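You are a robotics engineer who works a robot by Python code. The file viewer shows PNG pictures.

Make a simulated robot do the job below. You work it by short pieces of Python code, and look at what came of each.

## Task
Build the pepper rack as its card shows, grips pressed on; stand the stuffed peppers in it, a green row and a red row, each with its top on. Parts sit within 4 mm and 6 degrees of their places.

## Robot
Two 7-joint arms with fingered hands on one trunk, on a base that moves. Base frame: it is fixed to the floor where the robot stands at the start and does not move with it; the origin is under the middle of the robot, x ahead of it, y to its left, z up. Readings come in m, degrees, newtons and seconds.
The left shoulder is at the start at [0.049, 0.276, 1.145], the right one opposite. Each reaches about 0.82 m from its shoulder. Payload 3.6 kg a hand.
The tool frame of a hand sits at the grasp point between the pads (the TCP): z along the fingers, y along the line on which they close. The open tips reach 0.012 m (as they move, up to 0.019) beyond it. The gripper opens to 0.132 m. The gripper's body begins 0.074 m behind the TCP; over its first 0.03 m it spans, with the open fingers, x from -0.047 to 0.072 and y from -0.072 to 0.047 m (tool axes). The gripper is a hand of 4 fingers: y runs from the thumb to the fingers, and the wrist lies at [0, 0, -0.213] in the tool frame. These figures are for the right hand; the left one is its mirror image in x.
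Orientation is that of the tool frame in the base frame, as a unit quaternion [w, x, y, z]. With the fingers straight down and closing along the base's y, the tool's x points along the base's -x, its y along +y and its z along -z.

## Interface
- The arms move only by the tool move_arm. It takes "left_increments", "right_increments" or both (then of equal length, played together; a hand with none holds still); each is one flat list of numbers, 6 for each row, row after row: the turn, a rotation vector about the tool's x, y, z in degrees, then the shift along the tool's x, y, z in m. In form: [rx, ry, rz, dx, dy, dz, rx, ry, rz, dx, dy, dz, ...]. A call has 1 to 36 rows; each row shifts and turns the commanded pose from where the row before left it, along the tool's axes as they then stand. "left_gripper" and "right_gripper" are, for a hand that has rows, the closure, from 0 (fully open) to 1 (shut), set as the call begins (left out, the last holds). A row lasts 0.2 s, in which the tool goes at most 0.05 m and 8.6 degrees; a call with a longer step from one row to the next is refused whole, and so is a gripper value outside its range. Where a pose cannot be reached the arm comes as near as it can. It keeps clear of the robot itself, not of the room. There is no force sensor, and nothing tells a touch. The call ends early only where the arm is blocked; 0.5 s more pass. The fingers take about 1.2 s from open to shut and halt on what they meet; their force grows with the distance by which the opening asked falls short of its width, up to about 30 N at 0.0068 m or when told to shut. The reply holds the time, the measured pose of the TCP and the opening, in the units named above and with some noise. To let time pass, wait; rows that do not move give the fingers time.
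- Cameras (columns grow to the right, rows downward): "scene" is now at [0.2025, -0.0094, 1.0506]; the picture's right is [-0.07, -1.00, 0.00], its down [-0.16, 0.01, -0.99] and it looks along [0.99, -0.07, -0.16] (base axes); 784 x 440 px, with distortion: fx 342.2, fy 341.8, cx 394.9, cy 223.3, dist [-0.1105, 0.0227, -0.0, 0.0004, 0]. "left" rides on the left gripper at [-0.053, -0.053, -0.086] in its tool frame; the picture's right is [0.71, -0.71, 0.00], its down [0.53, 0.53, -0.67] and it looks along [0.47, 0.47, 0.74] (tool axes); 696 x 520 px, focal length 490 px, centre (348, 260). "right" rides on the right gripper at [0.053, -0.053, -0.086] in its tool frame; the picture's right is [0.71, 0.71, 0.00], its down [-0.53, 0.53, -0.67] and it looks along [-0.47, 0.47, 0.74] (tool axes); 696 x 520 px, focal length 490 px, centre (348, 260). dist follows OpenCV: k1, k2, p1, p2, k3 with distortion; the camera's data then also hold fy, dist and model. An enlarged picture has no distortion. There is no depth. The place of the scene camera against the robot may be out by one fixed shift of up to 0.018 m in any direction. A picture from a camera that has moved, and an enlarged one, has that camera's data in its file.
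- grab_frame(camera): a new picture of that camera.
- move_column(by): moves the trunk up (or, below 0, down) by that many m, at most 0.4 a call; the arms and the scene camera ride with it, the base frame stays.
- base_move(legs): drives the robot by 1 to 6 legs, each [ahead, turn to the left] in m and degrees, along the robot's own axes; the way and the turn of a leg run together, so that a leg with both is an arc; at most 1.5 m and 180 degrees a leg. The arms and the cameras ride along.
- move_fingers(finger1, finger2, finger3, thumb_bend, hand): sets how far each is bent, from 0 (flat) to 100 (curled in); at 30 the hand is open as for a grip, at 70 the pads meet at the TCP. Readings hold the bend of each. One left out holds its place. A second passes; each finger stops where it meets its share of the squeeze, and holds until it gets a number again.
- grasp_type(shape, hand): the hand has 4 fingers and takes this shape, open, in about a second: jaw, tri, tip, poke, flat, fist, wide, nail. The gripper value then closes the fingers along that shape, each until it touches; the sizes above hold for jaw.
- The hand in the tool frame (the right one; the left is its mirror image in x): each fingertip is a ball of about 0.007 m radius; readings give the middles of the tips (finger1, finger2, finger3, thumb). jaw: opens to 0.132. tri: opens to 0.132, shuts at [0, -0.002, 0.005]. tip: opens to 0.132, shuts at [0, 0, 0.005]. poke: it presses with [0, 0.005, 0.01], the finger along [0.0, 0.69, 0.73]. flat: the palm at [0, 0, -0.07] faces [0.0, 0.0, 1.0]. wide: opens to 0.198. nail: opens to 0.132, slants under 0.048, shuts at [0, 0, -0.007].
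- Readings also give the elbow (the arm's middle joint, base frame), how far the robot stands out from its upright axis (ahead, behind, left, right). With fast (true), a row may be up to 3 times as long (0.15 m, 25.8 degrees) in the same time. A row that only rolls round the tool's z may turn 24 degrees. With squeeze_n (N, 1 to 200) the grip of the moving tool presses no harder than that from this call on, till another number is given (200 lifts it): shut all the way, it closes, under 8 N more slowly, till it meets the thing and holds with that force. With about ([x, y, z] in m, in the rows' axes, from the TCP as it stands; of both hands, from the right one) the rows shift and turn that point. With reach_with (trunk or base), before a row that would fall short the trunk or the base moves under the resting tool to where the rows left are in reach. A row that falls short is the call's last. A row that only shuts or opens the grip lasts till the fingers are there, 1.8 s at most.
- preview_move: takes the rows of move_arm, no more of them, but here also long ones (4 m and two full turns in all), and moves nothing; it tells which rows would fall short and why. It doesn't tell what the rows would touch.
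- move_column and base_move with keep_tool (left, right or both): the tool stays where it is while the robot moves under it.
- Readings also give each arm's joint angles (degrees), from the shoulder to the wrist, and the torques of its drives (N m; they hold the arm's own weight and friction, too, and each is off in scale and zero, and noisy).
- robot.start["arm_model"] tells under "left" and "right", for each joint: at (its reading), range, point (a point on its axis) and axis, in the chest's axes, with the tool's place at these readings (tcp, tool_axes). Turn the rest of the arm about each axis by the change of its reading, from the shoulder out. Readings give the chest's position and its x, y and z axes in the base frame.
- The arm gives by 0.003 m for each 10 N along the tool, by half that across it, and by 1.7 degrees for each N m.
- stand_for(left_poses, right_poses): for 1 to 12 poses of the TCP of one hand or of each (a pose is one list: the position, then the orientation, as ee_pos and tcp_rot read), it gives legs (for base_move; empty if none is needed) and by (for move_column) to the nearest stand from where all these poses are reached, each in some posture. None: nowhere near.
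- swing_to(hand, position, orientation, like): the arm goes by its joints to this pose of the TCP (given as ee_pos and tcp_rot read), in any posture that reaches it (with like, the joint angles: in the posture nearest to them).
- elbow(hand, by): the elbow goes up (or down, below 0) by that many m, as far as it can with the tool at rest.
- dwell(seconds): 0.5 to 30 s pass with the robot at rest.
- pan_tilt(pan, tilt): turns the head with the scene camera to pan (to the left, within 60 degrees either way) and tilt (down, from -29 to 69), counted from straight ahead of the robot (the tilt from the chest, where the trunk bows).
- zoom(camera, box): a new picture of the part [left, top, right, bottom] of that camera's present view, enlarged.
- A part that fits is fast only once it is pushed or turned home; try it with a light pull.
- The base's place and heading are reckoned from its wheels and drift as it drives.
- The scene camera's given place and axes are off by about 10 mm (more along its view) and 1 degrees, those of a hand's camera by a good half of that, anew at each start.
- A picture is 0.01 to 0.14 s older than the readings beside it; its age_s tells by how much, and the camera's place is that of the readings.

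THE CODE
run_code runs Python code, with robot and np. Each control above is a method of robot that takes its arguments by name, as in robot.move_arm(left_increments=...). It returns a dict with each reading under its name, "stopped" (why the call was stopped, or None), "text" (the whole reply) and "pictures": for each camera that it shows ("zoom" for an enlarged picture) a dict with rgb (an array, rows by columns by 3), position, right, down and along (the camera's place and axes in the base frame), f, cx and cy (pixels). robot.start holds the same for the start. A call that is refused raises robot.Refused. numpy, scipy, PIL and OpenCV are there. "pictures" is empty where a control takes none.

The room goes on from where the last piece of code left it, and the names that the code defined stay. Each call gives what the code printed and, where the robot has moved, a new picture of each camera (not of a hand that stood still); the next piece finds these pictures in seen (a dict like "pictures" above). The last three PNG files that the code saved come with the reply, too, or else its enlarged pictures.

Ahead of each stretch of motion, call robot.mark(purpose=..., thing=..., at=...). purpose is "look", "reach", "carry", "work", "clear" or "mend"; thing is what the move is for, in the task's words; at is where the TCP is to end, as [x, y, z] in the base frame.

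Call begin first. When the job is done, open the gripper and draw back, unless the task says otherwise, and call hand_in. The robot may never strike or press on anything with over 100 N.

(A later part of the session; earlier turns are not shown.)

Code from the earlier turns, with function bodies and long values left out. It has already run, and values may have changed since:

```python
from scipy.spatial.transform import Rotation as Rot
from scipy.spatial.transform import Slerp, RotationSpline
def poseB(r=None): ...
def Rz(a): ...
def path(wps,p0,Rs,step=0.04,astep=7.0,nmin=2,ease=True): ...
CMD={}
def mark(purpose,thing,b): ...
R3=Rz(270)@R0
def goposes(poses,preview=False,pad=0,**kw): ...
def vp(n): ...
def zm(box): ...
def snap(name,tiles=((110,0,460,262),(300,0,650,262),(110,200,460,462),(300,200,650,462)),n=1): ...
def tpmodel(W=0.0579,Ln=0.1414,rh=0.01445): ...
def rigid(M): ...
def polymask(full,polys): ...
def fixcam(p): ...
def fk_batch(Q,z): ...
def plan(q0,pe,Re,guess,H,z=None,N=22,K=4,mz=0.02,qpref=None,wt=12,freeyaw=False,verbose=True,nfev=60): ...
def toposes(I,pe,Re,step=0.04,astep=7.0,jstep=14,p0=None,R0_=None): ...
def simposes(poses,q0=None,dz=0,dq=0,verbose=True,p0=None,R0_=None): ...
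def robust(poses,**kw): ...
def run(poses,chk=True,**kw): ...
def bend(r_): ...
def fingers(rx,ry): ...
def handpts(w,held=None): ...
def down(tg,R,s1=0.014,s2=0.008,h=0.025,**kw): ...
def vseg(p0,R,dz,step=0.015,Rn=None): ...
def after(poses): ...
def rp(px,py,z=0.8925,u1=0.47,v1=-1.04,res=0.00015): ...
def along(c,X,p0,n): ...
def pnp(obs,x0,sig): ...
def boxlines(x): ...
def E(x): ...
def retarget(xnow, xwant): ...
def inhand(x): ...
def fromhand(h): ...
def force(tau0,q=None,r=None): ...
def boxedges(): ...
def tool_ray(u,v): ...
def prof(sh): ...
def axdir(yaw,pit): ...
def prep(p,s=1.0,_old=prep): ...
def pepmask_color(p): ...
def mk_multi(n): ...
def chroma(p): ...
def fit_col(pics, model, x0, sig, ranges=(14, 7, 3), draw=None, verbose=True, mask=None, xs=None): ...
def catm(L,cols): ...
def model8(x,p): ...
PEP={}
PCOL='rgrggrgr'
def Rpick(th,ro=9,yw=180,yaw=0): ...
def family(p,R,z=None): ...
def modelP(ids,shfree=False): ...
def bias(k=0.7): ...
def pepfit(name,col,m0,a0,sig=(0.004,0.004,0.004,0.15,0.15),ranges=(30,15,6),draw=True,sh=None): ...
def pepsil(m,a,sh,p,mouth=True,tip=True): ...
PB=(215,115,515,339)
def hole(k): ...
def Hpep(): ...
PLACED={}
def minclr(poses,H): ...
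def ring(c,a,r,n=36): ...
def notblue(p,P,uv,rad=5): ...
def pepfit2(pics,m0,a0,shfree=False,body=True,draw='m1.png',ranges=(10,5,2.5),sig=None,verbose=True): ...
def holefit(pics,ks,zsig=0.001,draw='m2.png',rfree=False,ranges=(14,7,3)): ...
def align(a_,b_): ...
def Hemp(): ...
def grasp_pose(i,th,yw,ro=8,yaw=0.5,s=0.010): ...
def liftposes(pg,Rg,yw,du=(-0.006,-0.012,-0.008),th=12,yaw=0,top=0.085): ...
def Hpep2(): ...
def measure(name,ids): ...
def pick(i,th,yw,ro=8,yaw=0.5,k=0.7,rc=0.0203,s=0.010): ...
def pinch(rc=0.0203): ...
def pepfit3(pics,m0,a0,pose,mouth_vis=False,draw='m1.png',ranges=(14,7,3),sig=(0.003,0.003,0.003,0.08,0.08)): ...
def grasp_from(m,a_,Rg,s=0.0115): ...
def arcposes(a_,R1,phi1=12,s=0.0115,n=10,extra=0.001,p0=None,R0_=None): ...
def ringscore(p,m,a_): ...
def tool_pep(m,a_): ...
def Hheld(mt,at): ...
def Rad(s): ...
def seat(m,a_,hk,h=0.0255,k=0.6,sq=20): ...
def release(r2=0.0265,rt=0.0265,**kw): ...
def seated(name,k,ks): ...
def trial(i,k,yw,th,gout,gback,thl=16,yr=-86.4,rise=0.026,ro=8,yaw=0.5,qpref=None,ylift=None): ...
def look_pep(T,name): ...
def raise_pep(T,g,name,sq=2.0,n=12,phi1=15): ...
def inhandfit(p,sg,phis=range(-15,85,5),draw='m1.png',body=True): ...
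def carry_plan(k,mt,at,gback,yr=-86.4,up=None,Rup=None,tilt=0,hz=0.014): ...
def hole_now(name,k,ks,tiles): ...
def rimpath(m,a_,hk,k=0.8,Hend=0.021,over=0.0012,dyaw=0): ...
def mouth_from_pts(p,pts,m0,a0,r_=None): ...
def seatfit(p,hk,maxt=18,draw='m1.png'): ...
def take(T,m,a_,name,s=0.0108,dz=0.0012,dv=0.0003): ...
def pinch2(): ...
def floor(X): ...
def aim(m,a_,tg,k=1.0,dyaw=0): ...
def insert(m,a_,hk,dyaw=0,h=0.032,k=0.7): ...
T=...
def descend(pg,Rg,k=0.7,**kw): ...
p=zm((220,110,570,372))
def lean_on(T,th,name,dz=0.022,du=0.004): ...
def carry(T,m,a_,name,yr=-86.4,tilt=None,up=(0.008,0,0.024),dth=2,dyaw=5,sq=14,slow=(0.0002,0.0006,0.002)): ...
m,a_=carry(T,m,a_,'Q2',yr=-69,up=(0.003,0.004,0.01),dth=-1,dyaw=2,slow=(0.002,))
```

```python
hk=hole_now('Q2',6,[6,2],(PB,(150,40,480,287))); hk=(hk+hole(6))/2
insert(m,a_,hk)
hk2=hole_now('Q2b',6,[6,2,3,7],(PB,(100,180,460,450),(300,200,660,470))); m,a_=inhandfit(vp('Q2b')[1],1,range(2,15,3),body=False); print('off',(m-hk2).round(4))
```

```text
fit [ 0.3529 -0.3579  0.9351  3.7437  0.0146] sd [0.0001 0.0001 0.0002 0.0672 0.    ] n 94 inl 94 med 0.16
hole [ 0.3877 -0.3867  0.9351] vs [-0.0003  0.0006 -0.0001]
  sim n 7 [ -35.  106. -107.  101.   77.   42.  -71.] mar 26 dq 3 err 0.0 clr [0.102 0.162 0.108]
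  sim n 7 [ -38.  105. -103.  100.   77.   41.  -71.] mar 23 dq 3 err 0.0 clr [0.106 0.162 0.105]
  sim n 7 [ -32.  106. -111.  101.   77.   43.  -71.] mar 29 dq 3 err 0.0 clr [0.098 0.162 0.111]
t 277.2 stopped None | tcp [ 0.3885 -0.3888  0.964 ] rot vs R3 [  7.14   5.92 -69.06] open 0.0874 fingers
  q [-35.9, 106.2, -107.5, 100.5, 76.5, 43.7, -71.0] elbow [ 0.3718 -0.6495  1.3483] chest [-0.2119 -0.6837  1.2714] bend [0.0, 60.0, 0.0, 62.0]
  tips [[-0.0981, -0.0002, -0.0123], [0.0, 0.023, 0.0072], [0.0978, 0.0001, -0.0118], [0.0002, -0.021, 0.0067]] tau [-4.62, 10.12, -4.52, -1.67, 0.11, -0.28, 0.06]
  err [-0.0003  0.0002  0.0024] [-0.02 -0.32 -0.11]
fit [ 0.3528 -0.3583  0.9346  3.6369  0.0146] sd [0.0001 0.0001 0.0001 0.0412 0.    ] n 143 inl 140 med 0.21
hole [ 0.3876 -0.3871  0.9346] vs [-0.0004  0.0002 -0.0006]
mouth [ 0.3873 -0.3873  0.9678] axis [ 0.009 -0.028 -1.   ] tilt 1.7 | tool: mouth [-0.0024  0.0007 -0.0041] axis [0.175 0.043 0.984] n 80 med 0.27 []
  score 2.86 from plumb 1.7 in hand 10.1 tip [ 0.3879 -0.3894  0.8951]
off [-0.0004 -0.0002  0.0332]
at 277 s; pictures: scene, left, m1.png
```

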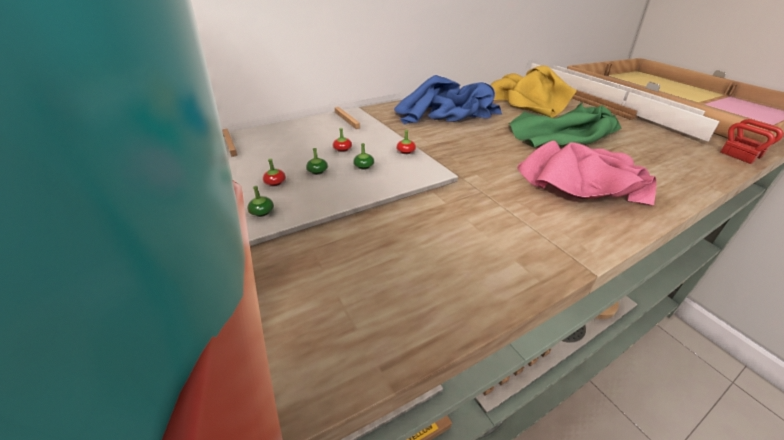

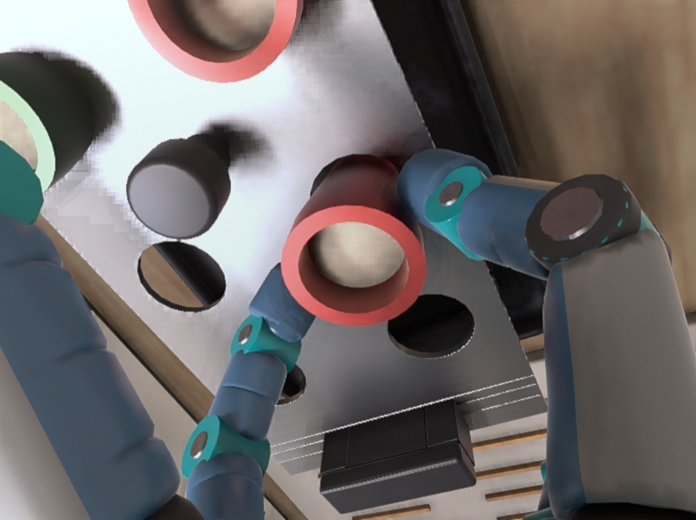

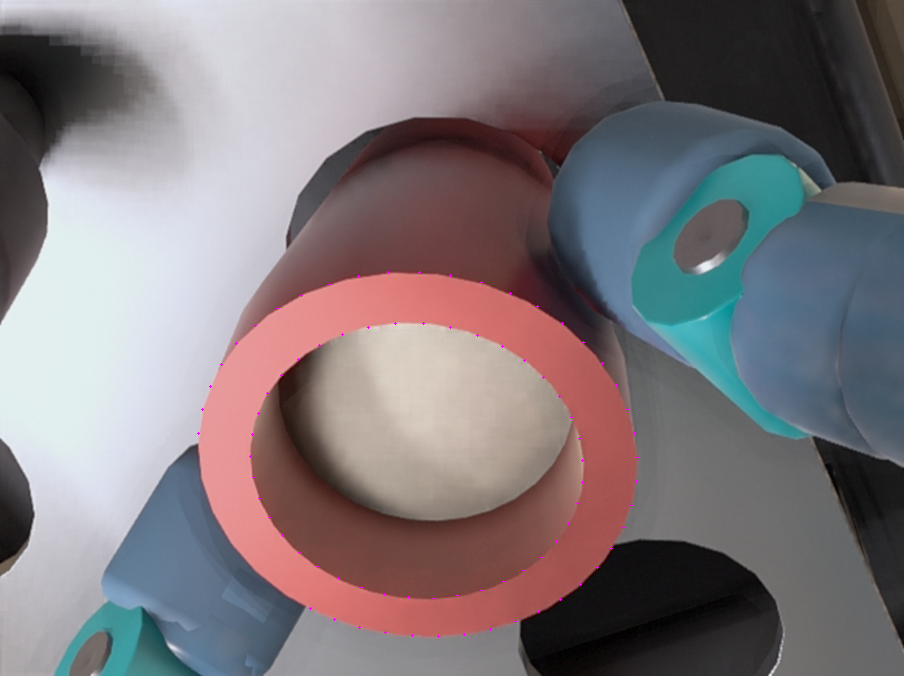

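```python
def finish_pep(T,m,a_,hk2,name,ks,tiles,h=0.0222):
    k=T['k']; mt,at=tool_pep(m,a_); seat(m,a_,hk2,h=h,k=0.9,sq=4)
    hk3=hole_now(name,k,ks,tiles); R=poseB()[1]
    m,a_,x=pepfit2([vp(name)[1]],CMD['est']+R@mt,R@at,body=False,draw=None,ranges=(16,8,4,2.5)); d=m-hk3; tl=np.degrees(np.arccos(-a_[2])); print('off',d.round(4))
    if tl>3.5 or d[2]>0.0245: print('not releasing'); return m,a_,hk3
    mark('clear',{'r':'red','g':'green'}[PCOL[T['i']]]+' pepper',CMD['p']+[0,0,0.026]); release(0.0265,0.0265)
    hk3=hole_now(name+'r',k,ks,tiles); m,a_=seatfit(vp(name+'r')[1],hk3,9); PLACED[k]=0.958; return m,a_,hk3
m,a_,hk3=finish_pep(T,m,a_,hk2,'Q2c',[2,7],(PB,(100,180,460,450),(300,200,660,470)))
```

```text
t 278.4 stopped None | tcp [ 0.3901 -0.3882  0.9537] rot vs R3 [  8.38   7.79 -68.93] open 0.0874 fingers
  q [-34.4, 105.6, -106.4, 99.8, 75.4, 39.2, -69.3] elbow [ 0.3753 -0.6535  1.3435] chest [-0.2124 -0.6842  1.2714] bend [0.0, 60.0, 0.0, 63.0]
  tips [[-0.0981, -0.0002, -0.0123], [0.0002, 0.0231, 0.0059], [0.0978, 0.0001, -0.0118], [-0.0002, -0.02, 0.0058]] tau [-3.78, 10.06, -3.87, -2.39, 0.27, -0.17, 0.11]
  err [0.001  0.0003 0.003 ] [ 0.33 -0.03 -0.01]
fit [ 0.3527 -0.3573  0.9362  3.6543  0.0146] sd [0.0001 0.0001 0.0001 0.0478 0.    ] n 107 inl 105 med 0.17
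hole [ 0.3875 -0.3861  0.9362] vs [-0.0005  0.0012  0.001 ]
mouth [ 0.3879 -0.3869  0.9578] axis [-0.02   0.021 -1.   ] tilt 1.7 | tool: mouth [-0.0028  0.0014 -0.0044] axis [0.156 0.052 0.986] n 80 med 0.15 []
off [ 0.0003 -0.0008  0.0216]
t 279.4 stopped None | tcp [ 0.3906 -0.3879  0.9523] rot vs R3 [  8.24   7.7  -68.94] open 0.0881 fingers
  q [-34.5, 105.5, -106.4, 99.6, 75.3, 39.4, -69.2] elbow [ 0.3759 -0.6504  1.3414] chest [-0.2124 -0.684   1.2714] bend [0.0, 59.0, 0.0, 59.0]
  tips [[-0.0981, -0.0002, -0.0123], [0.0002, 0.0253, 0.0052], [0.0978, 0.0001, -0.0118], [-0.0001, -0.0257, 0.0051]] tau [-4.27, 10.21, -3.71, -1.28, 0.11, -0.19, 0.07]
fit [ 0.3526 -0.3575  0.9352  3.6712  0.0146] sd [0.0001 0.0001 0.0001 0.0482 0.    ] n 108 inl 106 med 0.21
hole [ 0.3874 -0.3863  0.9352] vs [-0.0007  0.001   0.    ]
SEAT tilt 4.3 [-0.01  -0.075 -0.997] mouth-hole [-0.0001  0.0009  0.021 ] score 2.87
at 279 s; pictures: scene, left, m1.png
```

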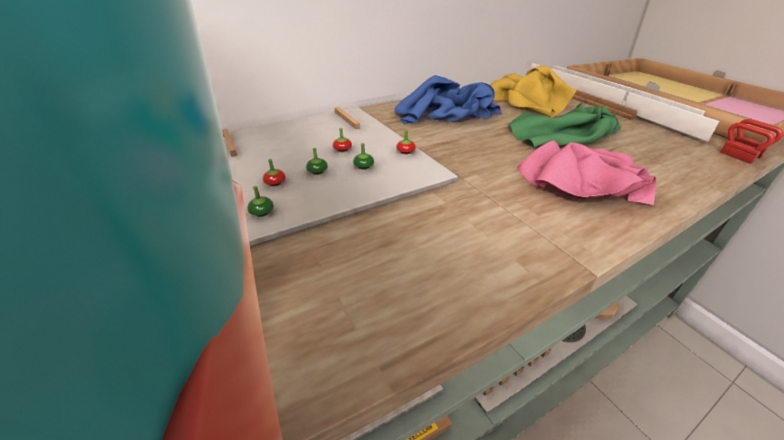

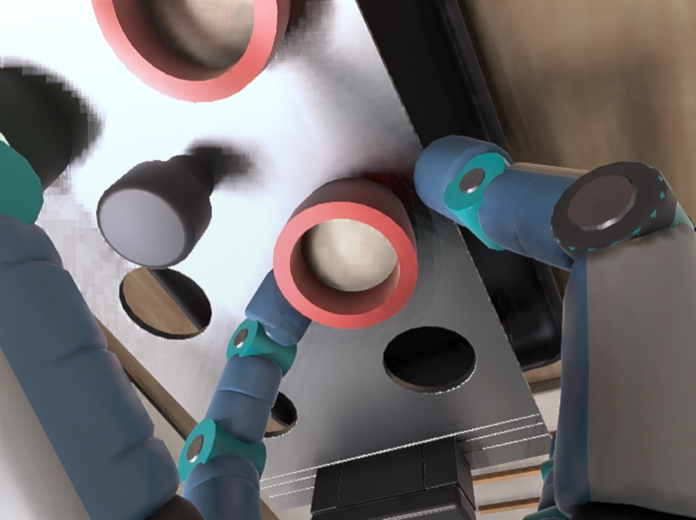

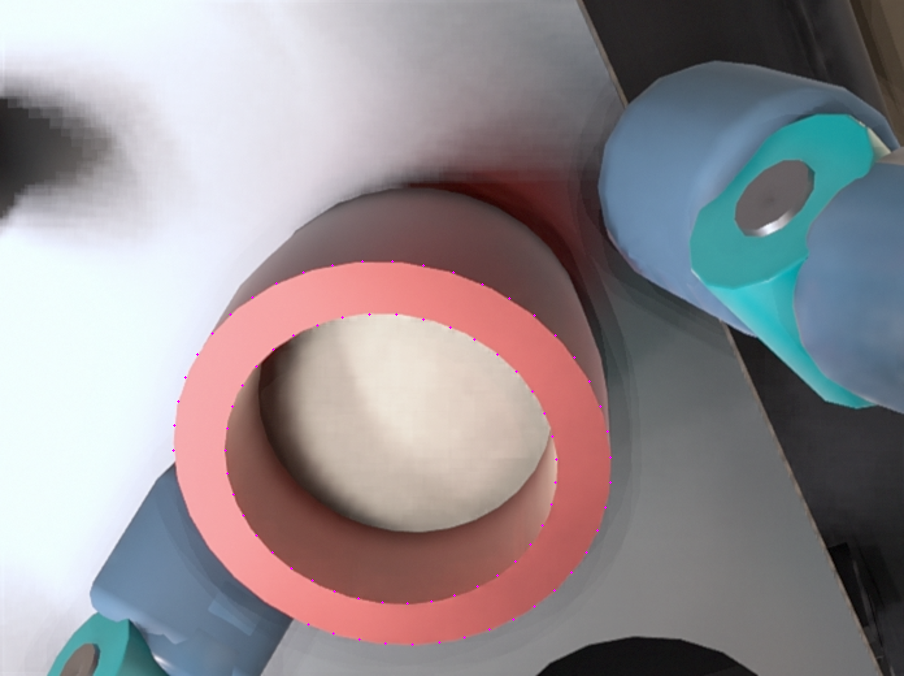

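```python
def trial(i,k,yw,th,gout,gback,thl=16,yr=-86.4,rise=0.026,ro=8,yaw=0.5,qpref=None,side=(0,0,0)):
    a0=axdir(0.5,9.2); Rg=Rpick(th,ro,yw,yaw); pg=grasp_from(PEP[i],a0,Rg); hov=pg-0.036*Rg[:,2]
    ps0=[(CMD['p']+np.array(side)+[0,0,z],CMD['R']) for z in (0.005,0.014,rise)]; q=after(ps0)
    I=plan(q,hov,Rg,gout,Hemp(),mz=0.018,qpref=qpref); ps1=toposes(I,hov,Rg,step=0.04,p0=ps0[-1][0],R0_=ps0[-1][1])
    ps2=path([(pg,Rg)],hov,Rg,0.01,4,ease=False); R1=Rpick(thl,0,yw,yaw); ps3=arcposes(a0,R1,p0=pg,R0_=Rg)
    sg=1 if yw==180 else -1
    ps3+=path([(ps3[-1][0]+[0.01,0,0.025],Rpick(thl+2,0,yw,yaw+sg*5))],ps3[-1][0],R1,0.014,4,ease=False)
    ok=robust(ps0+ps1+ps2+ps3); d=simposes(ps0+ps1+ps2+ps3,verbose=False); print(' at grasp',d['Q'][len(ps0+ps1+ps2)].round(0),'ok',ok,'clr',minclr(ps0+ps1,Hemp()))
    Re=Rz(yr)@R3; pe=hole(k)+[0,0,0.085]
    I2=plan(d['q'],pe,Re,gback,Hpep2(),mz=0.018); ps4=toposes(I2,pe,Re,step=0.035,p0=ps3[-1][0],R0_=ps3[-1][1])
    ok2=robust(ps0+ps1+ps2+ps3+ps4); print(' ok',ok2,'clr',minclr(ps4,Hpep2()))
    return dict(out=ps0+ps1,pg=pg,Rg=Rg,I=I,I2=I2,R1=R1,i=i,k=k,yw=yw,sg=sg,gback=gback,yaw=yaw,thl=thl,ok=ok)
LYING={3,7}
T=trial(6,2,180,13,[[-25,115,-105,110,65,45,-110],[-25,118,-70,122,45,17,-135]],[[-25,130,-90,120,50,40,-120],[-30,108,-125,110,85,62,-115]],thl=18,ro=7,yaw=1,yr=-104,side=0.001*CMD['R'][:,1])
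```

```text
plan end [ -16.  122.  -79.  124.   50.   17. -139.] {'hor': 0.036, 'zc': 0.012, 'card': 0.104, 'hcard': 0.147, 'wall': 0.129, 'shelf': 0.04, 'mar': 18.786, 'tilt': 14.745, 'sv': 0.037, 'len': 0.334, 'err': 0.0, 'cost': 5.613}
  sim n 37 [ -29.  131.  -65.  130.   35.   22. -115.] mar 13 dq 6 err 0.0001 clr [0.102 0.161 0.038]
  sim n 37 [ -31.  130.  -63.  129.   37.   21. -116.] mar 14 dq 6 err 0.0001 clr [0.106 0.161 0.037]
  sim n 37 [ -26.  131.  -67.  130.   33.   22. -113.] mar 13 dq 6 err 0.0001 clr [0.097 0.161 0.039]
 at grasp [ -12.  115.  -80.  122.   57.   12. -146.] ok True clr [-0.007  0.002  0.014  0.017  0.034  0.03   0.018  0.018  0.024  0.038  0.047  0.04   0.044  0.062  0.062  0.056  0.051  0.046  0.039  0.019  0.012]
plan end [ -36.  106. -122.  111.   82.   63. -122.] {'hor': 0.194, 'zc': 0.012, 'card': 0.103, 'hcard': 0.099, 'wall': 0.17, 'shelf': 0.038, 'mar': 15.128, 'tilt': 20.007, 'sv': 0.051, 'len': 0.342, 'err': 0.0, 'cost': 8.981}
  sim n 52 [ -35.  106. -123.  111.   82.   64. -122.] mar 13 dq 11 err 0.0001 clr [0.102 0.161 0.038]
  sim n 52 [ -39.  106. -118.  111.   82.   63. -122.] mar 14 dq 11 err 0.0001 clr [0.106 0.161 0.037]
  sim n 52 [ -30.  106. -128.  111.   81.   64. -121.] mar 13 dq 11 err 0.0001 clr [0.097 0.161 0.039]
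 ok True clr [0.016 0.018 0.02  0.02  0.021 0.022 0.02  0.018 0.018 0.023 0.022 0.023 0.023 0.016 0.012]
at 279 s; pictures: none, as the robot has not moved
```

```python
mark('reach','green pepper',T['pg']); run(T['out'],squeeze_n=40)
m,a_=look_pep(T,'P6')
```

```text
t 284.0 stopped None | tcp [ 0.3253 -0.7002  0.9243] rot vs R3 [ -20.11  -10.73 -176.75] open 0.0882 fingers
  q [-17.1, 123.8, -78.7, 124.2, 50.0, 18.7, -139.1] elbow [ 0.3497 -0.7075  1.4175] chest [-0.212  -0.6839  1.271 ] bend [0.0, 58.0, 0.0, 59.0]
  tips [[-0.0981, -0.0002, -0.0123], [-0.0005, 0.0261, 0.0053], [0.0978, 0.0001, -0.0118], [-0.0007, -0.0263, 0.0051]] tau [0.61, 9.72, -0.39, -0.95, 0.01, 0.0, 0.07]
  err [0.0003 0.0009 0.001 ] [ 0.16  0.04 -0.01]
mouth [ 0.3273 -0.7051  0.8844] axis [-0.99  -0.012 -0.14 ] tilt 81.9 | tool: mouth [-0.0107 -0.0004  0.0392] axis [0.933 0.048 0.357] n 67 med 0.34 sd [0.0001 0.0001 0.0003 0.0036 0.002 ]
mouth [ 0.3273 -0.7051  0.8846] axis [-0.989 -0.014 -0.144] | tool: mouth [-0.0107 -0.0004  0.039 ] axis [0.931 0.047 0.361] pinch s -0.0021 axis off [-0.0127 -0.0005  0.0328] n 129 med 0.2
use [ 0.3275 -0.7052  0.8848] yaw 0.8
at 284 s; pictures: scene, left, m1.png
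```

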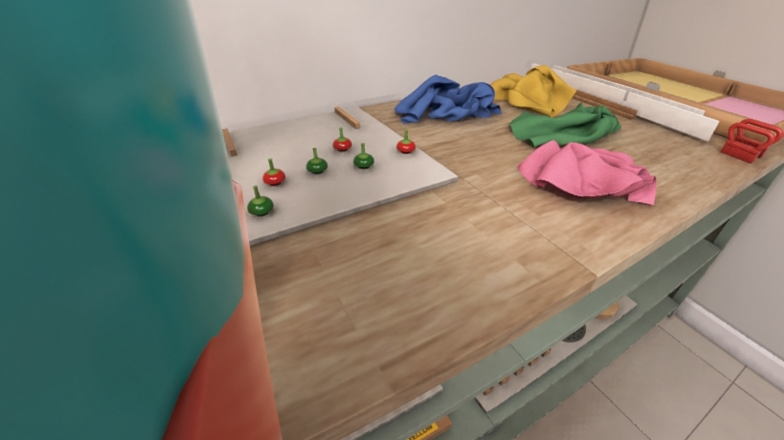

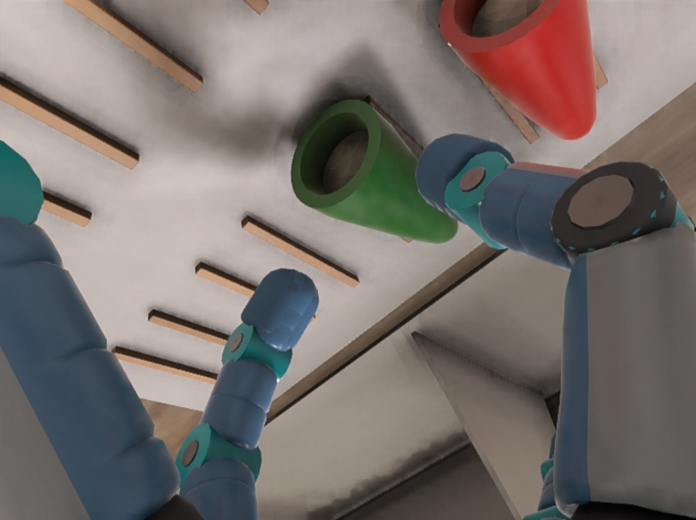

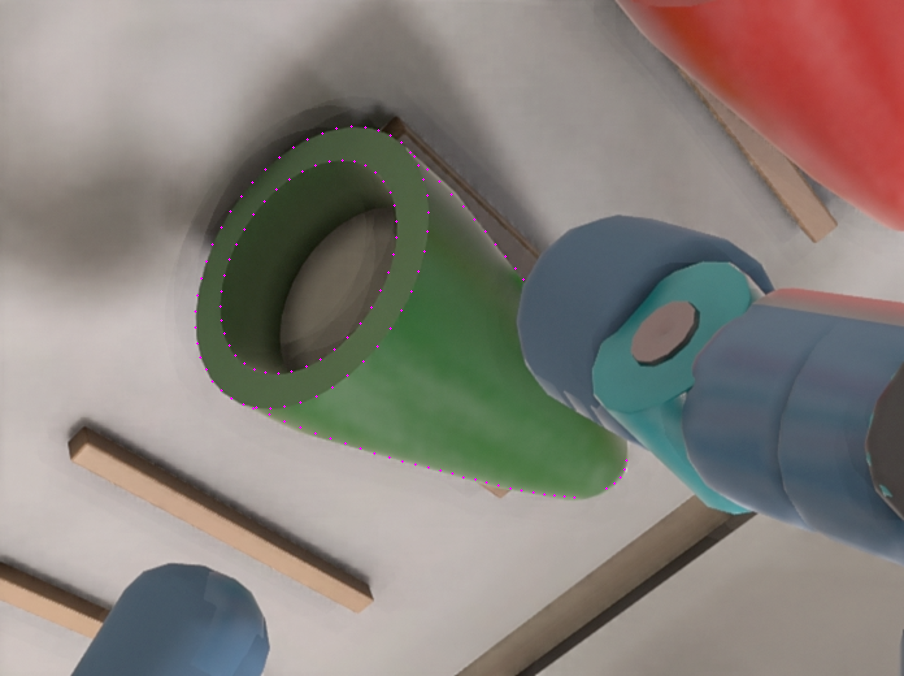

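```python
g=take(T,m,a_,'P6b',dz=0.0014,s=0.0105)
if g is not None: m,a_=raise_pep(T,g,'P6c',phi1=16)
```

```text
t 285.3 stopped None | tcp [ 0.3178 -0.7052  0.8917] rot vs R3 [ -19.94  -10.92 -176.39] open 0.0882 fingers
  q [-13.2, 117.2, -79.8, 122.4, 54.9, 13.1, -144.4] elbow [ 0.3629 -0.698   1.3854] chest [-0.2119 -0.6839  1.271 ] bend [0.0, 58.0, 0.0, 59.0]
  tips [[-0.0981, -0.0002, -0.0123], [-0.0005, 0.0261, 0.0053], [0.0978, 0.0001, -0.0118], [-0.0007, -0.0263, 0.0051]] tau [0.57, 10.44, -0.12, -0.3, 0.0, 0.0, 0.08]
  err [ 0.0009 -0.      0.0026] [ 0.07 -0.02  0.36]
landed off by [-0.0011 -0.0009  0.0014]
mouth [ 0.3276 -0.7045  0.8853] axis [-0.989 -0.015 -0.145] | tool: mouth [-0.0115  0.0009  0.0036] axis [0.932 0.053 0.36 ] pinch s 0.0113 axis off [-0.0009  0.0015  0.0022] n 132 med 0.29
s 0.0113 axis - pinch [ 0.0004 -0.0003 -0.0023] y 0.0015
t 286.6 stopped None | tcp [ 0.3177 -0.7053  0.8918] rot vs R3 [ -19.94  -10.92 -176.39] open 0.0865 fingers
  q [-13.2, 117.3, -79.8, 122.4, 54.9, 13.1, -144.4] elbow [ 0.3629 -0.698   1.3854] chest [-0.212  -0.6839  1.271 ] bend [0.0, 60.0, 0.0, 61.0]
  tips [[-0.0981, -0.0002, -0.0123], [0.0002, 0.0211, 0.0063], [0.0978, 0.0001, -0.0118], [-0.0003, -0.0203, 0.0046]] tau [0.86, 10.74, -0.41, -0.42, 0.07, 0.05, 0.05]
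  sim n 12 [ -30.  126.  -61.  130.   33.   13. -116.] mar 14 dq 5 err 0.0001 clr [0.104 0.189 0.052]
  sim n 12 [ -32.  125.  -59.  130.   34.   13. -117.] mar 14 dq 5 err 0.0001 clr [0.107 0.188 0.052]
  sim n 12 [ -28.  127.  -63.  131.   31.   13. -115.] mar 13 dq 5 err 0.0001 clr [0.1   0.19  0.052]
t 289.3 stopped None | tcp [ 0.2775 -0.7062  0.9358] rot vs R3 [ -28.09   -0.83 -176.82] open 0.0872 fingers
  q [-28.5, 127.3, -63.4, 130.2, 33.9, 14.9, -118.0] elbow [ 0.3405 -0.7332  1.4293] chest [-0.2119 -0.6843  1.271 ] bend [0.0, 60.0, 0.0, 62.0]
  tips [[-0.0981, -0.0002, -0.0123], [0.0001, 0.0231, 0.0061], [0.0978, 0.0001, -0.0118], [0.0001, -0.0216, 0.0062]] tau [2.08, 8.71, -0.69, -0.27, 0.09, 0.05, 0.03]
  err [0.0003 0.0003 0.0009] [-0.37  0.05  0.03]
mouth [ 0.2833 -0.7055  0.9382] axis [-0.483  0.011 -0.876] | tool: mouth [-0.004   0.0009 -0.0036] axis [0.187 0.025 0.982] pinch s 0.0096 axis off [-0.0022  0.0011  0.0004] n 118 med 0.25
  score 2.83 from plumb 28.9 in hand 10.8 tip [ 0.2482 -0.7047  0.8745]
at 289 s; pictures: scene, left, m1.png
```

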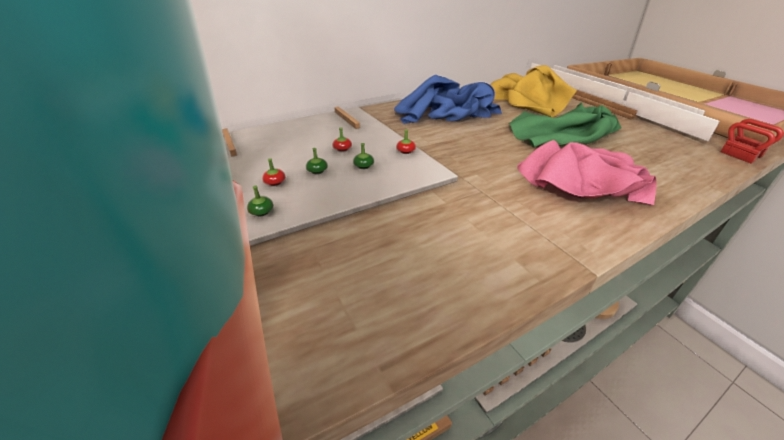

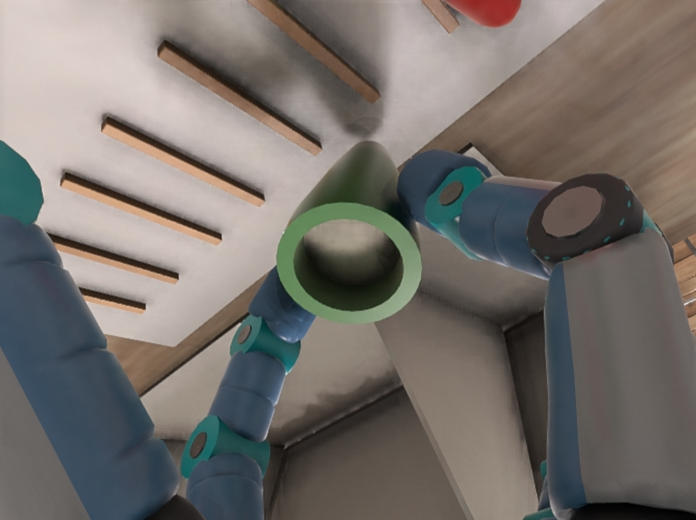

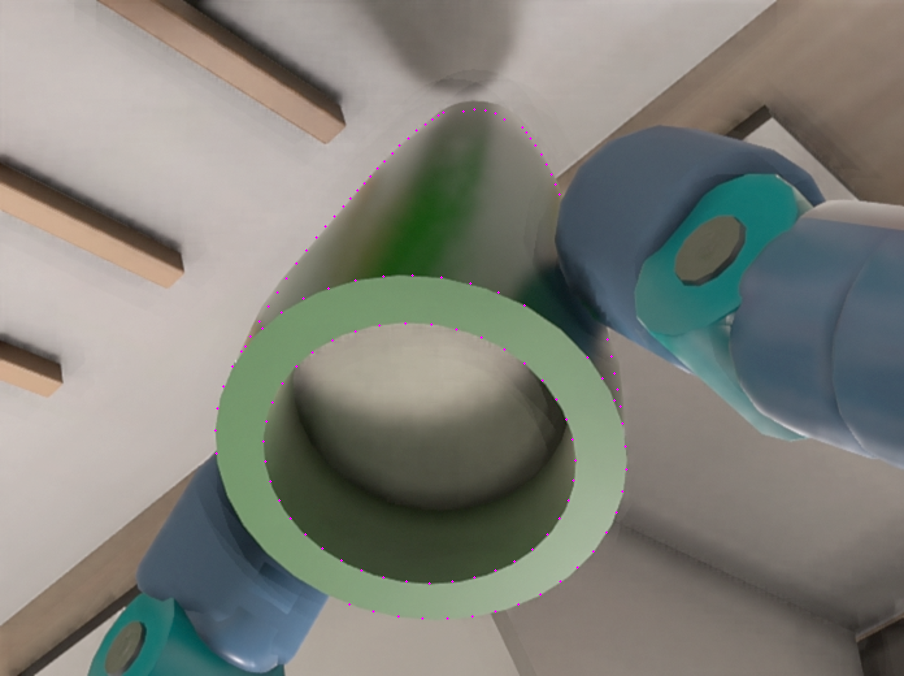

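```python
m,a_=lean_on(T,30,'P6d',dz=0.022,du=0.008)
mt,at=tool_pep(m,a_)
if abs(mt[0]+at[0]*0.009)<0.0032 and abs(at[0])<0.17 and mt[2]<-0.001:
    m,a_=carry(T,m,a_,'Q6',yr=-103,up=(0.003,0.004,0.008),dth=0,dyaw=2,slow=(0.0005,0.0015),sq=16)
```

```text
sim n 5 [ -40.  128.  -55.  120.   23.   35. -106.] mar 14 dq 5 err 0.0 clr [0.109 0.163 0.049]
  sim n 5 [ -38.  126.  -56.  120.   20.   34. -104.] mar 14 dq 5 err 0.0 clr [0.112 0.163 0.047]
  sim n 5 [ -42.  129.  -53.  121.   26.   36. -108.] mar 13 dq 5 err 0.0 clr [0.106 0.163 0.051]
[0.027 0.033 0.037 0.037 0.034]
t 290.6 stopped None | tcp [ 0.2855 -0.7053  0.9591] rot vs R3 [ -46.     -0.37 -172.78] open 0.0872 fingers
  q [-39.5, 129.7, -56.6, 120.7, 24.6, 36.8, -107.9] elbow [ 0.3363 -0.7534  1.4257] chest [-0.2113 -0.6845  1.2698] bend [0.0, 60.0, 0.0, 62.0]
  tips [[-0.0981, -0.0002, -0.0123], [0.0001, 0.0231, 0.0061], [0.0978, 0.0001, -0.0118], [0.0001, -0.0216, 0.0062]] tau [2.06, 7.61, -0.83, -0.78, -0.03, 0.22, 0.05]
  err [0.0003 0.0012 0.0022] [ 0.08 -0.18  0.22]
mouth [ 0.29   -0.7038  0.9615] axis [-0.505  0.013 -0.863] | tool: mouth [-0.0022  0.0011 -0.0044] axis [0.009 0.022 1.   ] pinch s 0.0099 axis off [-0.0021  0.0013 -0.    ] n 125 med 0.31
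  score 2.83 from plumb 30.4 in hand 0.5 tip [ 0.2533 -0.7029  0.8987]
plan end [ -35.  106. -121.  112.   84.   63. -122.] {'hor': 0.195, 'zc': 0.011, 'card': 0.103, 'hcard': 0.098, 'wall': 0.172, 'shelf': 0.04, 'mar': 14.774, 'tilt': 30.0, 'sv': 0.058, 'len': 0.337, 'err': 0.0, 'cost': 9.598}
  sim n 19 [ -34.  106. -122.  112.   84.   63. -122.] mar 15 dq 12 err 0.0001 clr [0.103 0.16  0.04 ]
  sim n 19 [ -31.  106. -126.  112.   84.   63. -123.] mar 16 dq 12 err 0.0001 clr [0.106 0.16  0.036]
  sim n 19 [ -38.  107. -119.  112.   83.   63. -122.] mar 14 dq 12 err 0.0001 clr [0.1   0.16  0.043]
 ok True axis at end [ 0.  0. -1.] clr [0.023 0.027 0.025 0.022 0.022 0.025 0.032 0.022 0.02  0.018 0.023 0.024 0.023 0.023 0.029 0.025 0.02  0.014 0.011]
[[   0.288   -0.703    0.965  -39.     129.     -58.     120.      26.      37.    -108.   ]
 [   0.309   -0.661    0.964  -34.     130.     -70.     124.      39.      29.    -118.   ]
 [   0.322   -0.616    0.969  -30.     129.     -81.     126.      47.      26.    -132.   ]
 [   0.324   -0.577    0.98   -27.     128.     -91.     125.      51.      29.    -147.   ]
 [   0.319   -0.54     1.004  -27.     127.    -102.     123.      55.      40.    -157.   ]
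 [   0.315   -0.5      1.028  -30.     123.    -112.     121.      62.      53.    -154.   ]
 [   0.318   -0.454    1.036  -33.     116.    -119.     117.      71.      61.    -141.   ]
 [   0.323   -0.409    1.024  -35.     109.    -121.     113.      80.      63.    -127.   ]]
t 295.3 stopped None | tcp [ 0.323  -0.3908  1.0176] rot vs R3 [   1.71   -0.87 -103.06] open 0.0873 fingers
  q [-34.8, 106.3, -123.2, 111.5, 83.4, 64.3, -121.9] elbow [ 0.3727 -0.6481  1.3533] chest [-0.2109 -0.6837  1.2716] bend [0.0, 60.0, 0.0, 62.0]
  tips [[-0.0981, -0.0002, -0.0123], [0.0001, 0.0231, 0.0061], [0.0978, 0.0001, -0.0118], [0.0001, -0.0216, 0.0062]] tau [-4.77, 9.79, -4.98, -1.0, 0.07, -0.18, 0.04]
  err [-0.0001  0.003   0.    ] [ 0.11 -0.28 -0.06]
mouth [ 0.3234 -0.3881  1.021 ] axis [-0.007 -0.035 -0.999] | tool: mouth [-0.0027  0.0007 -0.0037] axis [0.048 0.025 0.999] pinch s 0.0093 axis off [-0.0022  0.001   0.0001] n 120 med 0.18
  score 2.84 from plumb 2.1 in hand 2.7 tip [ 0.3229 -0.3907  0.9482]
at 295 s; pictures: scene, left, m1.png
```

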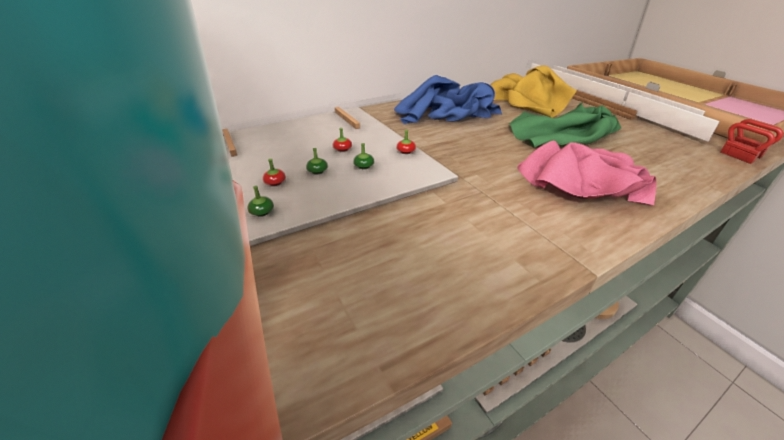

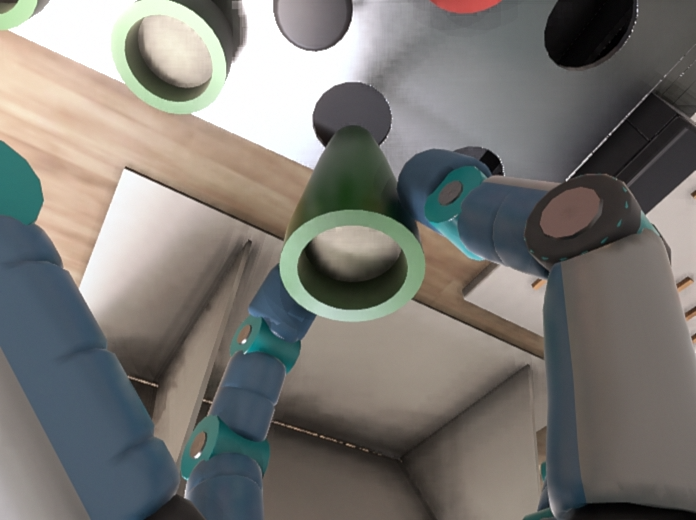

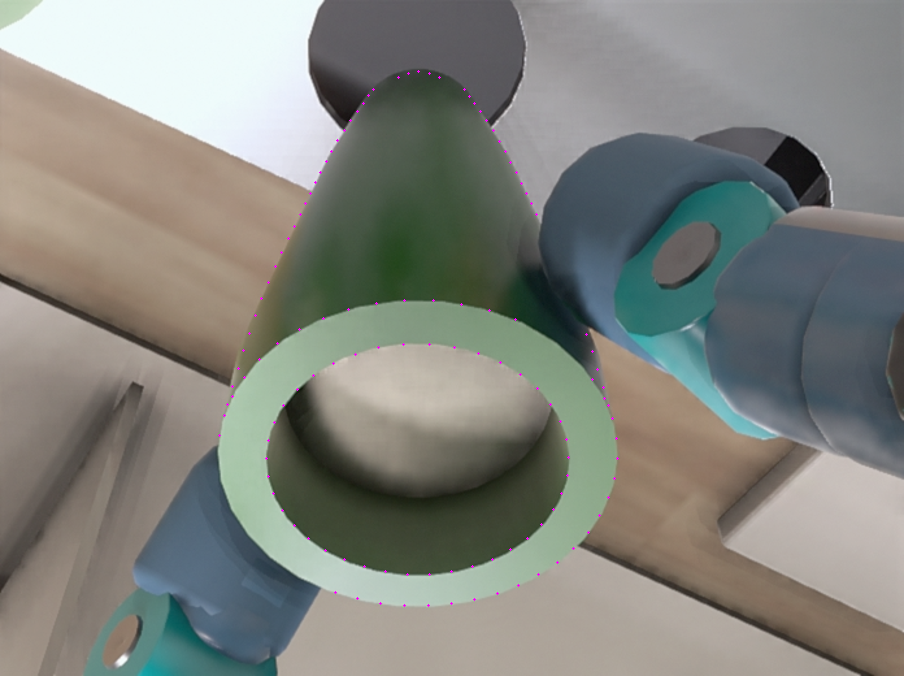

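```python
hk=hole_now('Q6',2,[2,7],(PB,(290,0,660,277))); hk=(hk+hole(2))/2
insert(m,a_,hk,dyaw=-6)
TL=(PB,(340,0,696,266),(340,150,696,416))
hk2=hole_now('Q6b',2,[2,3,7],TL); m,a_=inhandfit(vp('Q6b')[1],1,range(-3,10,3),body=False); print('off',(m-hk2).round(4))
```

```text
fit [ 0.3529 -0.3579  0.9351  3.8672  0.0146] sd [0.0001 0.0001 0.0002 0.0969 0.    ] n 57 inl 53 med 0.23
hole [ 0.3222 -0.3911  0.9351] vs [-0.0002  0.0003 -0.0001]
  sim n 7 [ -30.  102. -119.  112.   92.   56. -133.] mar 24 dq 2 err 0.0001 clr [0.097 0.178 0.119]
  sim n 7 [ -33.  102. -116.  111.   92.   55. -133.] mar 28 dq 2 err 0.0001 clr [0.102 0.178 0.116]
  sim n 7 [ -27.  102. -123.  112.   92.   57. -132.] mar 20 dq 2 err 0.0001 clr [0.093 0.177 0.122]
t 297.1 stopped None | tcp [ 0.3236 -0.395   0.9643] rot vs R3 [   3.38    0.56 -108.72] open 0.0873 fingers
  q [-31.2, 102.0, -119.4, 111.0, 91.0, 56.8, -131.7] elbow [ 0.3775 -0.6409  1.3277] chest [-0.2109 -0.6837  1.2716] bend [0.0, 60.0, 0.0, 62.0]
  tips [[-0.0981, -0.0002, -0.0123], [0.0001, 0.0231, 0.0061], [0.0978, 0.0001, -0.0118], [0.0001, -0.0216, 0.0062]] tau [-5.02, 10.54, -4.69, -0.62, 0.24, -0.19, 0.02]
  err [0.0017 0.0009 0.0007] [ 0.02 -0.1   0.28]
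fit [ 0.3536 -0.3587  0.9355  3.7432  0.0146] sd [0.0001 0.0001 0.0001 0.0665 0.    ] n 73 inl 69 med 0.35
hole [ 0.3228 -0.3918  0.9355] vs [ 0.0004 -0.0004  0.0003]
mouth [ 0.3232 -0.3917  0.9677] axis [-0.004 -0.003 -1.   ] tilt 0.3 | tool: mouth [-0.0028  0.0009 -0.0036] axis [0.05  0.026 0.998] n 77 med 0.14 []
  score 2.74 from plumb 0.3 in hand 2.9 tip [ 0.3229 -0.3919  0.8949]
off [0.0005 0.0001 0.0322]
at 297 s; pictures: scene, left, m1.png
```

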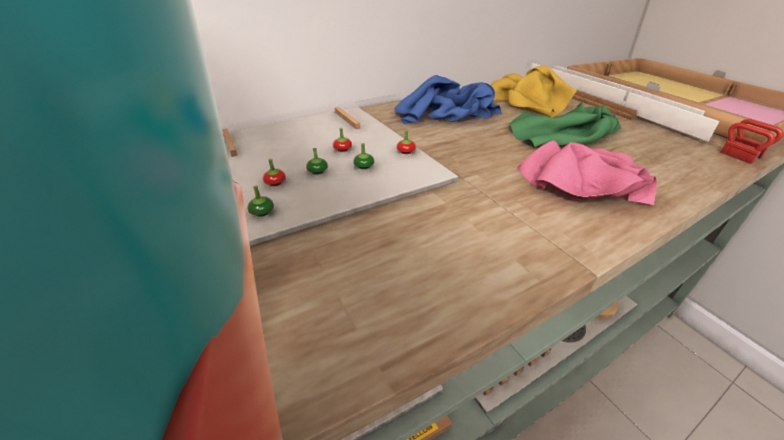

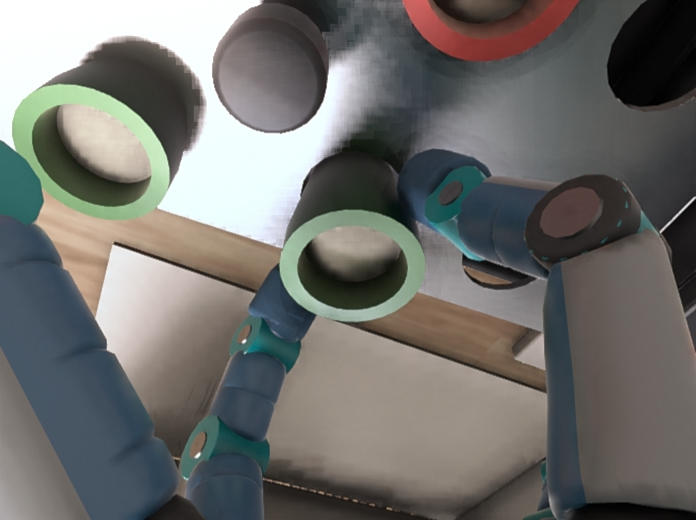

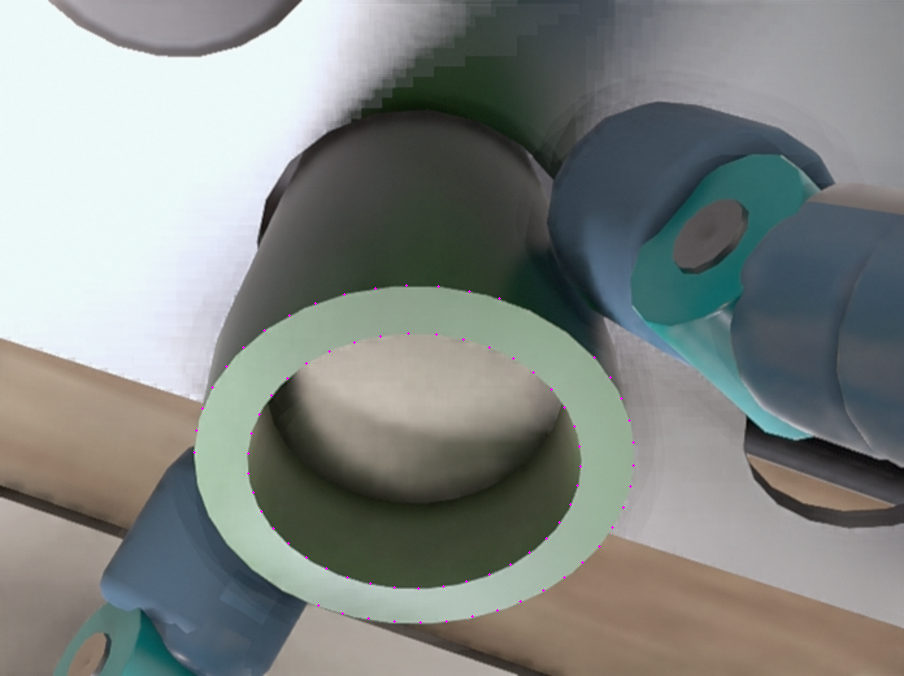

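```python
m,a_,hk3=finish_pep(T,m,a_,hk2,'Q6c',[3,7],TL,h=0.0226)
```

```text
t 298.3 stopped None | tcp [ 0.3232 -0.3951  0.9551] rot vs R3 [   3.38    0.56 -108.72] open 0.0871 fingers
  q [-30.8, 100.9, -118.9, 110.3, 92.0, 56.1, -131.9] elbow [ 0.3747 -0.6391  1.3255] chest [-0.2111 -0.6838  1.2716] bend [0.0, 60.0, 0.0, 63.0]
  tips [[-0.0981, -0.0002, -0.0123], [0.0001, 0.0231, 0.0061], [0.0978, 0.0001, -0.0118], [0.0003, -0.0206, 0.0072]] tau [-4.99, 10.16, -4.49, -1.3, 0.33, -0.08, 0.06]
  err [0.0017 0.0008 0.0011] [-0.13  0.15  0.28]
fit [ 0.3526 -0.3587  0.9353  3.7432  0.0145] sd [0.0001 0.0001 0.0001 0.0808 0.    ] n 49 inl 42 med 0.38
hole [ 0.3218 -0.3918  0.9353] vs [-0.0006 -0.0004  0.0001]
mouth [ 0.3232 -0.3912  0.9578] axis [-0.078 -0.066 -0.995] tilt 5.9 | tool: mouth [-0.0037  0.0007 -0.0031] axis [0.133 0.075 0.988] n 76 med 0.14 []
off [0.0014 0.0006 0.0225]
not releasing
at 298 s; pictures: scene, left, 719_zoom.png, 720_zoom.png, 721_zoom.png
```

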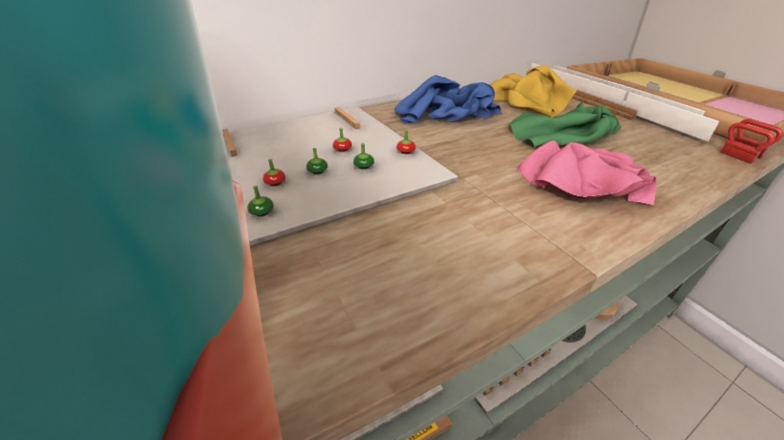

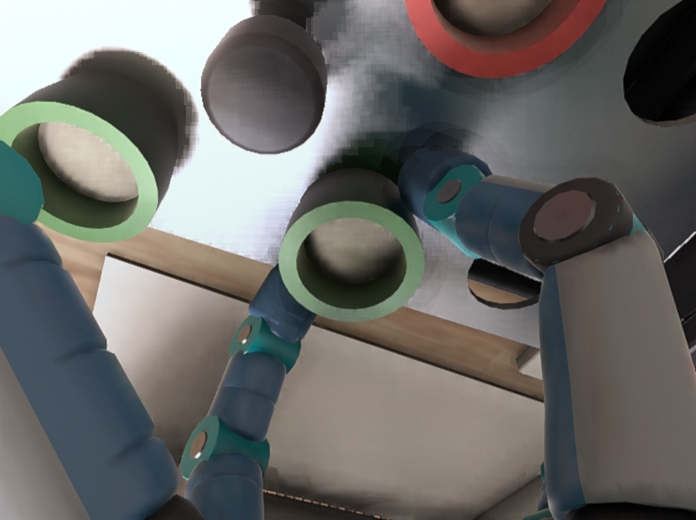

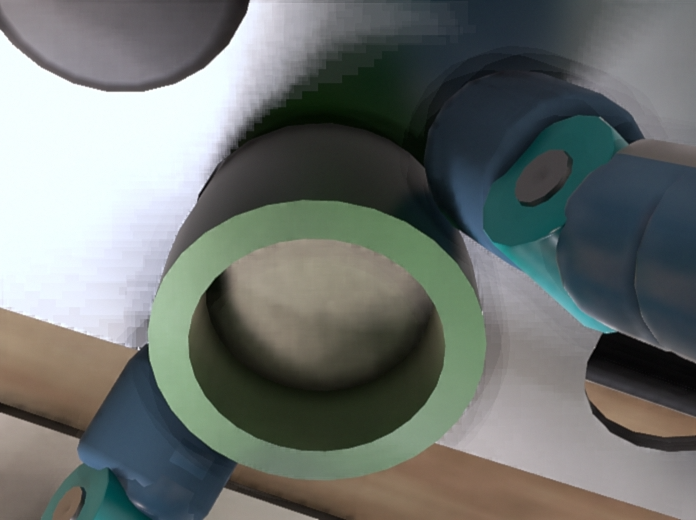

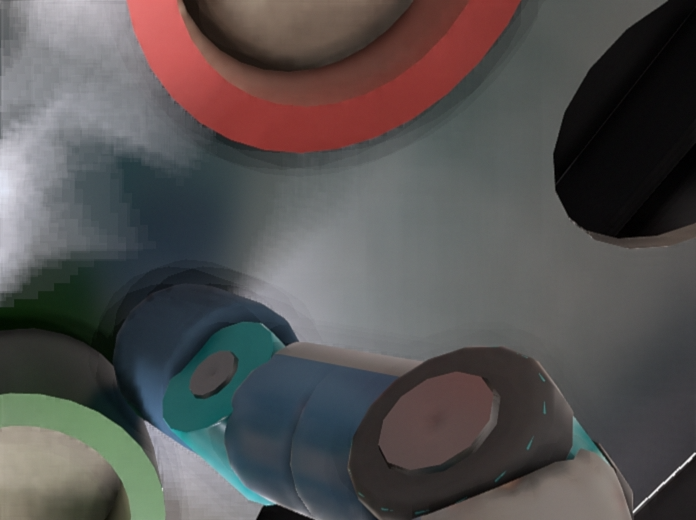

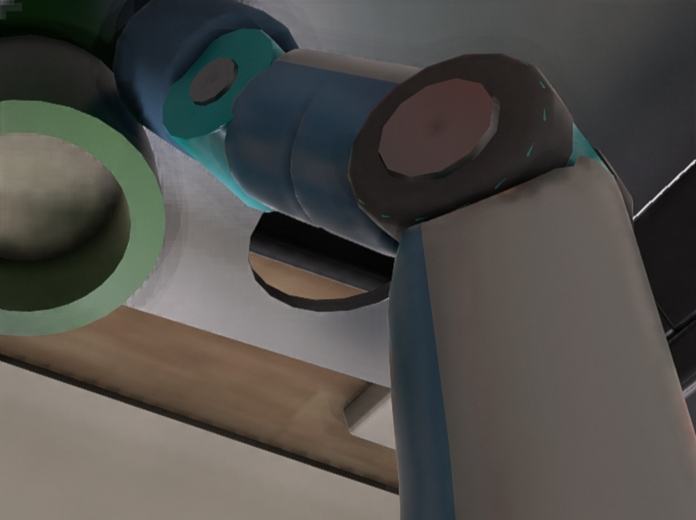

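```python
def chk_pep(m,a_):
    p=zm(PB); m,a_,x=pepfit2([p],m,a_,body=False,draw=None,ranges=(16,8,4,2.5)); return m,a_
d=np.r_[a_[:2]*0.0145,-0.0005]; print(d)
goposes([(CMD['p']+d/2,CMD['R']),(CMD['p']+d,CMD['R'])]); m,a_=chk_pep(m+d,a_*[0.5,0.5,1])
```

```text
[-0.0011 -0.001  -0.0005]
t 299.0 stopped None | tcp [ 0.3235 -0.3956  0.9533] rot vs R3 [   3.38    0.56 -108.72] open 0.0871 fingers
  q [-30.7, 100.9, -118.8, 110.7, 92.3, 56.0, -132.3] elbow [ 0.3757 -0.6377  1.325 ] chest [-0.2111 -0.6838  1.2716] bend [0.0, 60.0, 0.0, 63.0]
  tips [[-0.0981, -0.0002, -0.0123], [0.0001, 0.0231, 0.0061], [0.0978, 0.0001, -0.0118], [0.0003, -0.0206, 0.0072]] tau [-5.05, 10.46, -4.58, -0.68, 0.19, -0.16, 0.07]
  err [ 0.003   0.0012 -0.0002] [-0.13  0.15  0.28]
mouth [ 0.3232 -0.3927  0.9565] axis [-0.047  0.01  -0.999] tilt 2.8 | tool: mouth [-0.0031  0.0001 -0.003 ] axis [0.052 0.071 0.996] n 77 med 0.13 []
at 299 s; pictures: scene, 724_zoom.png
```

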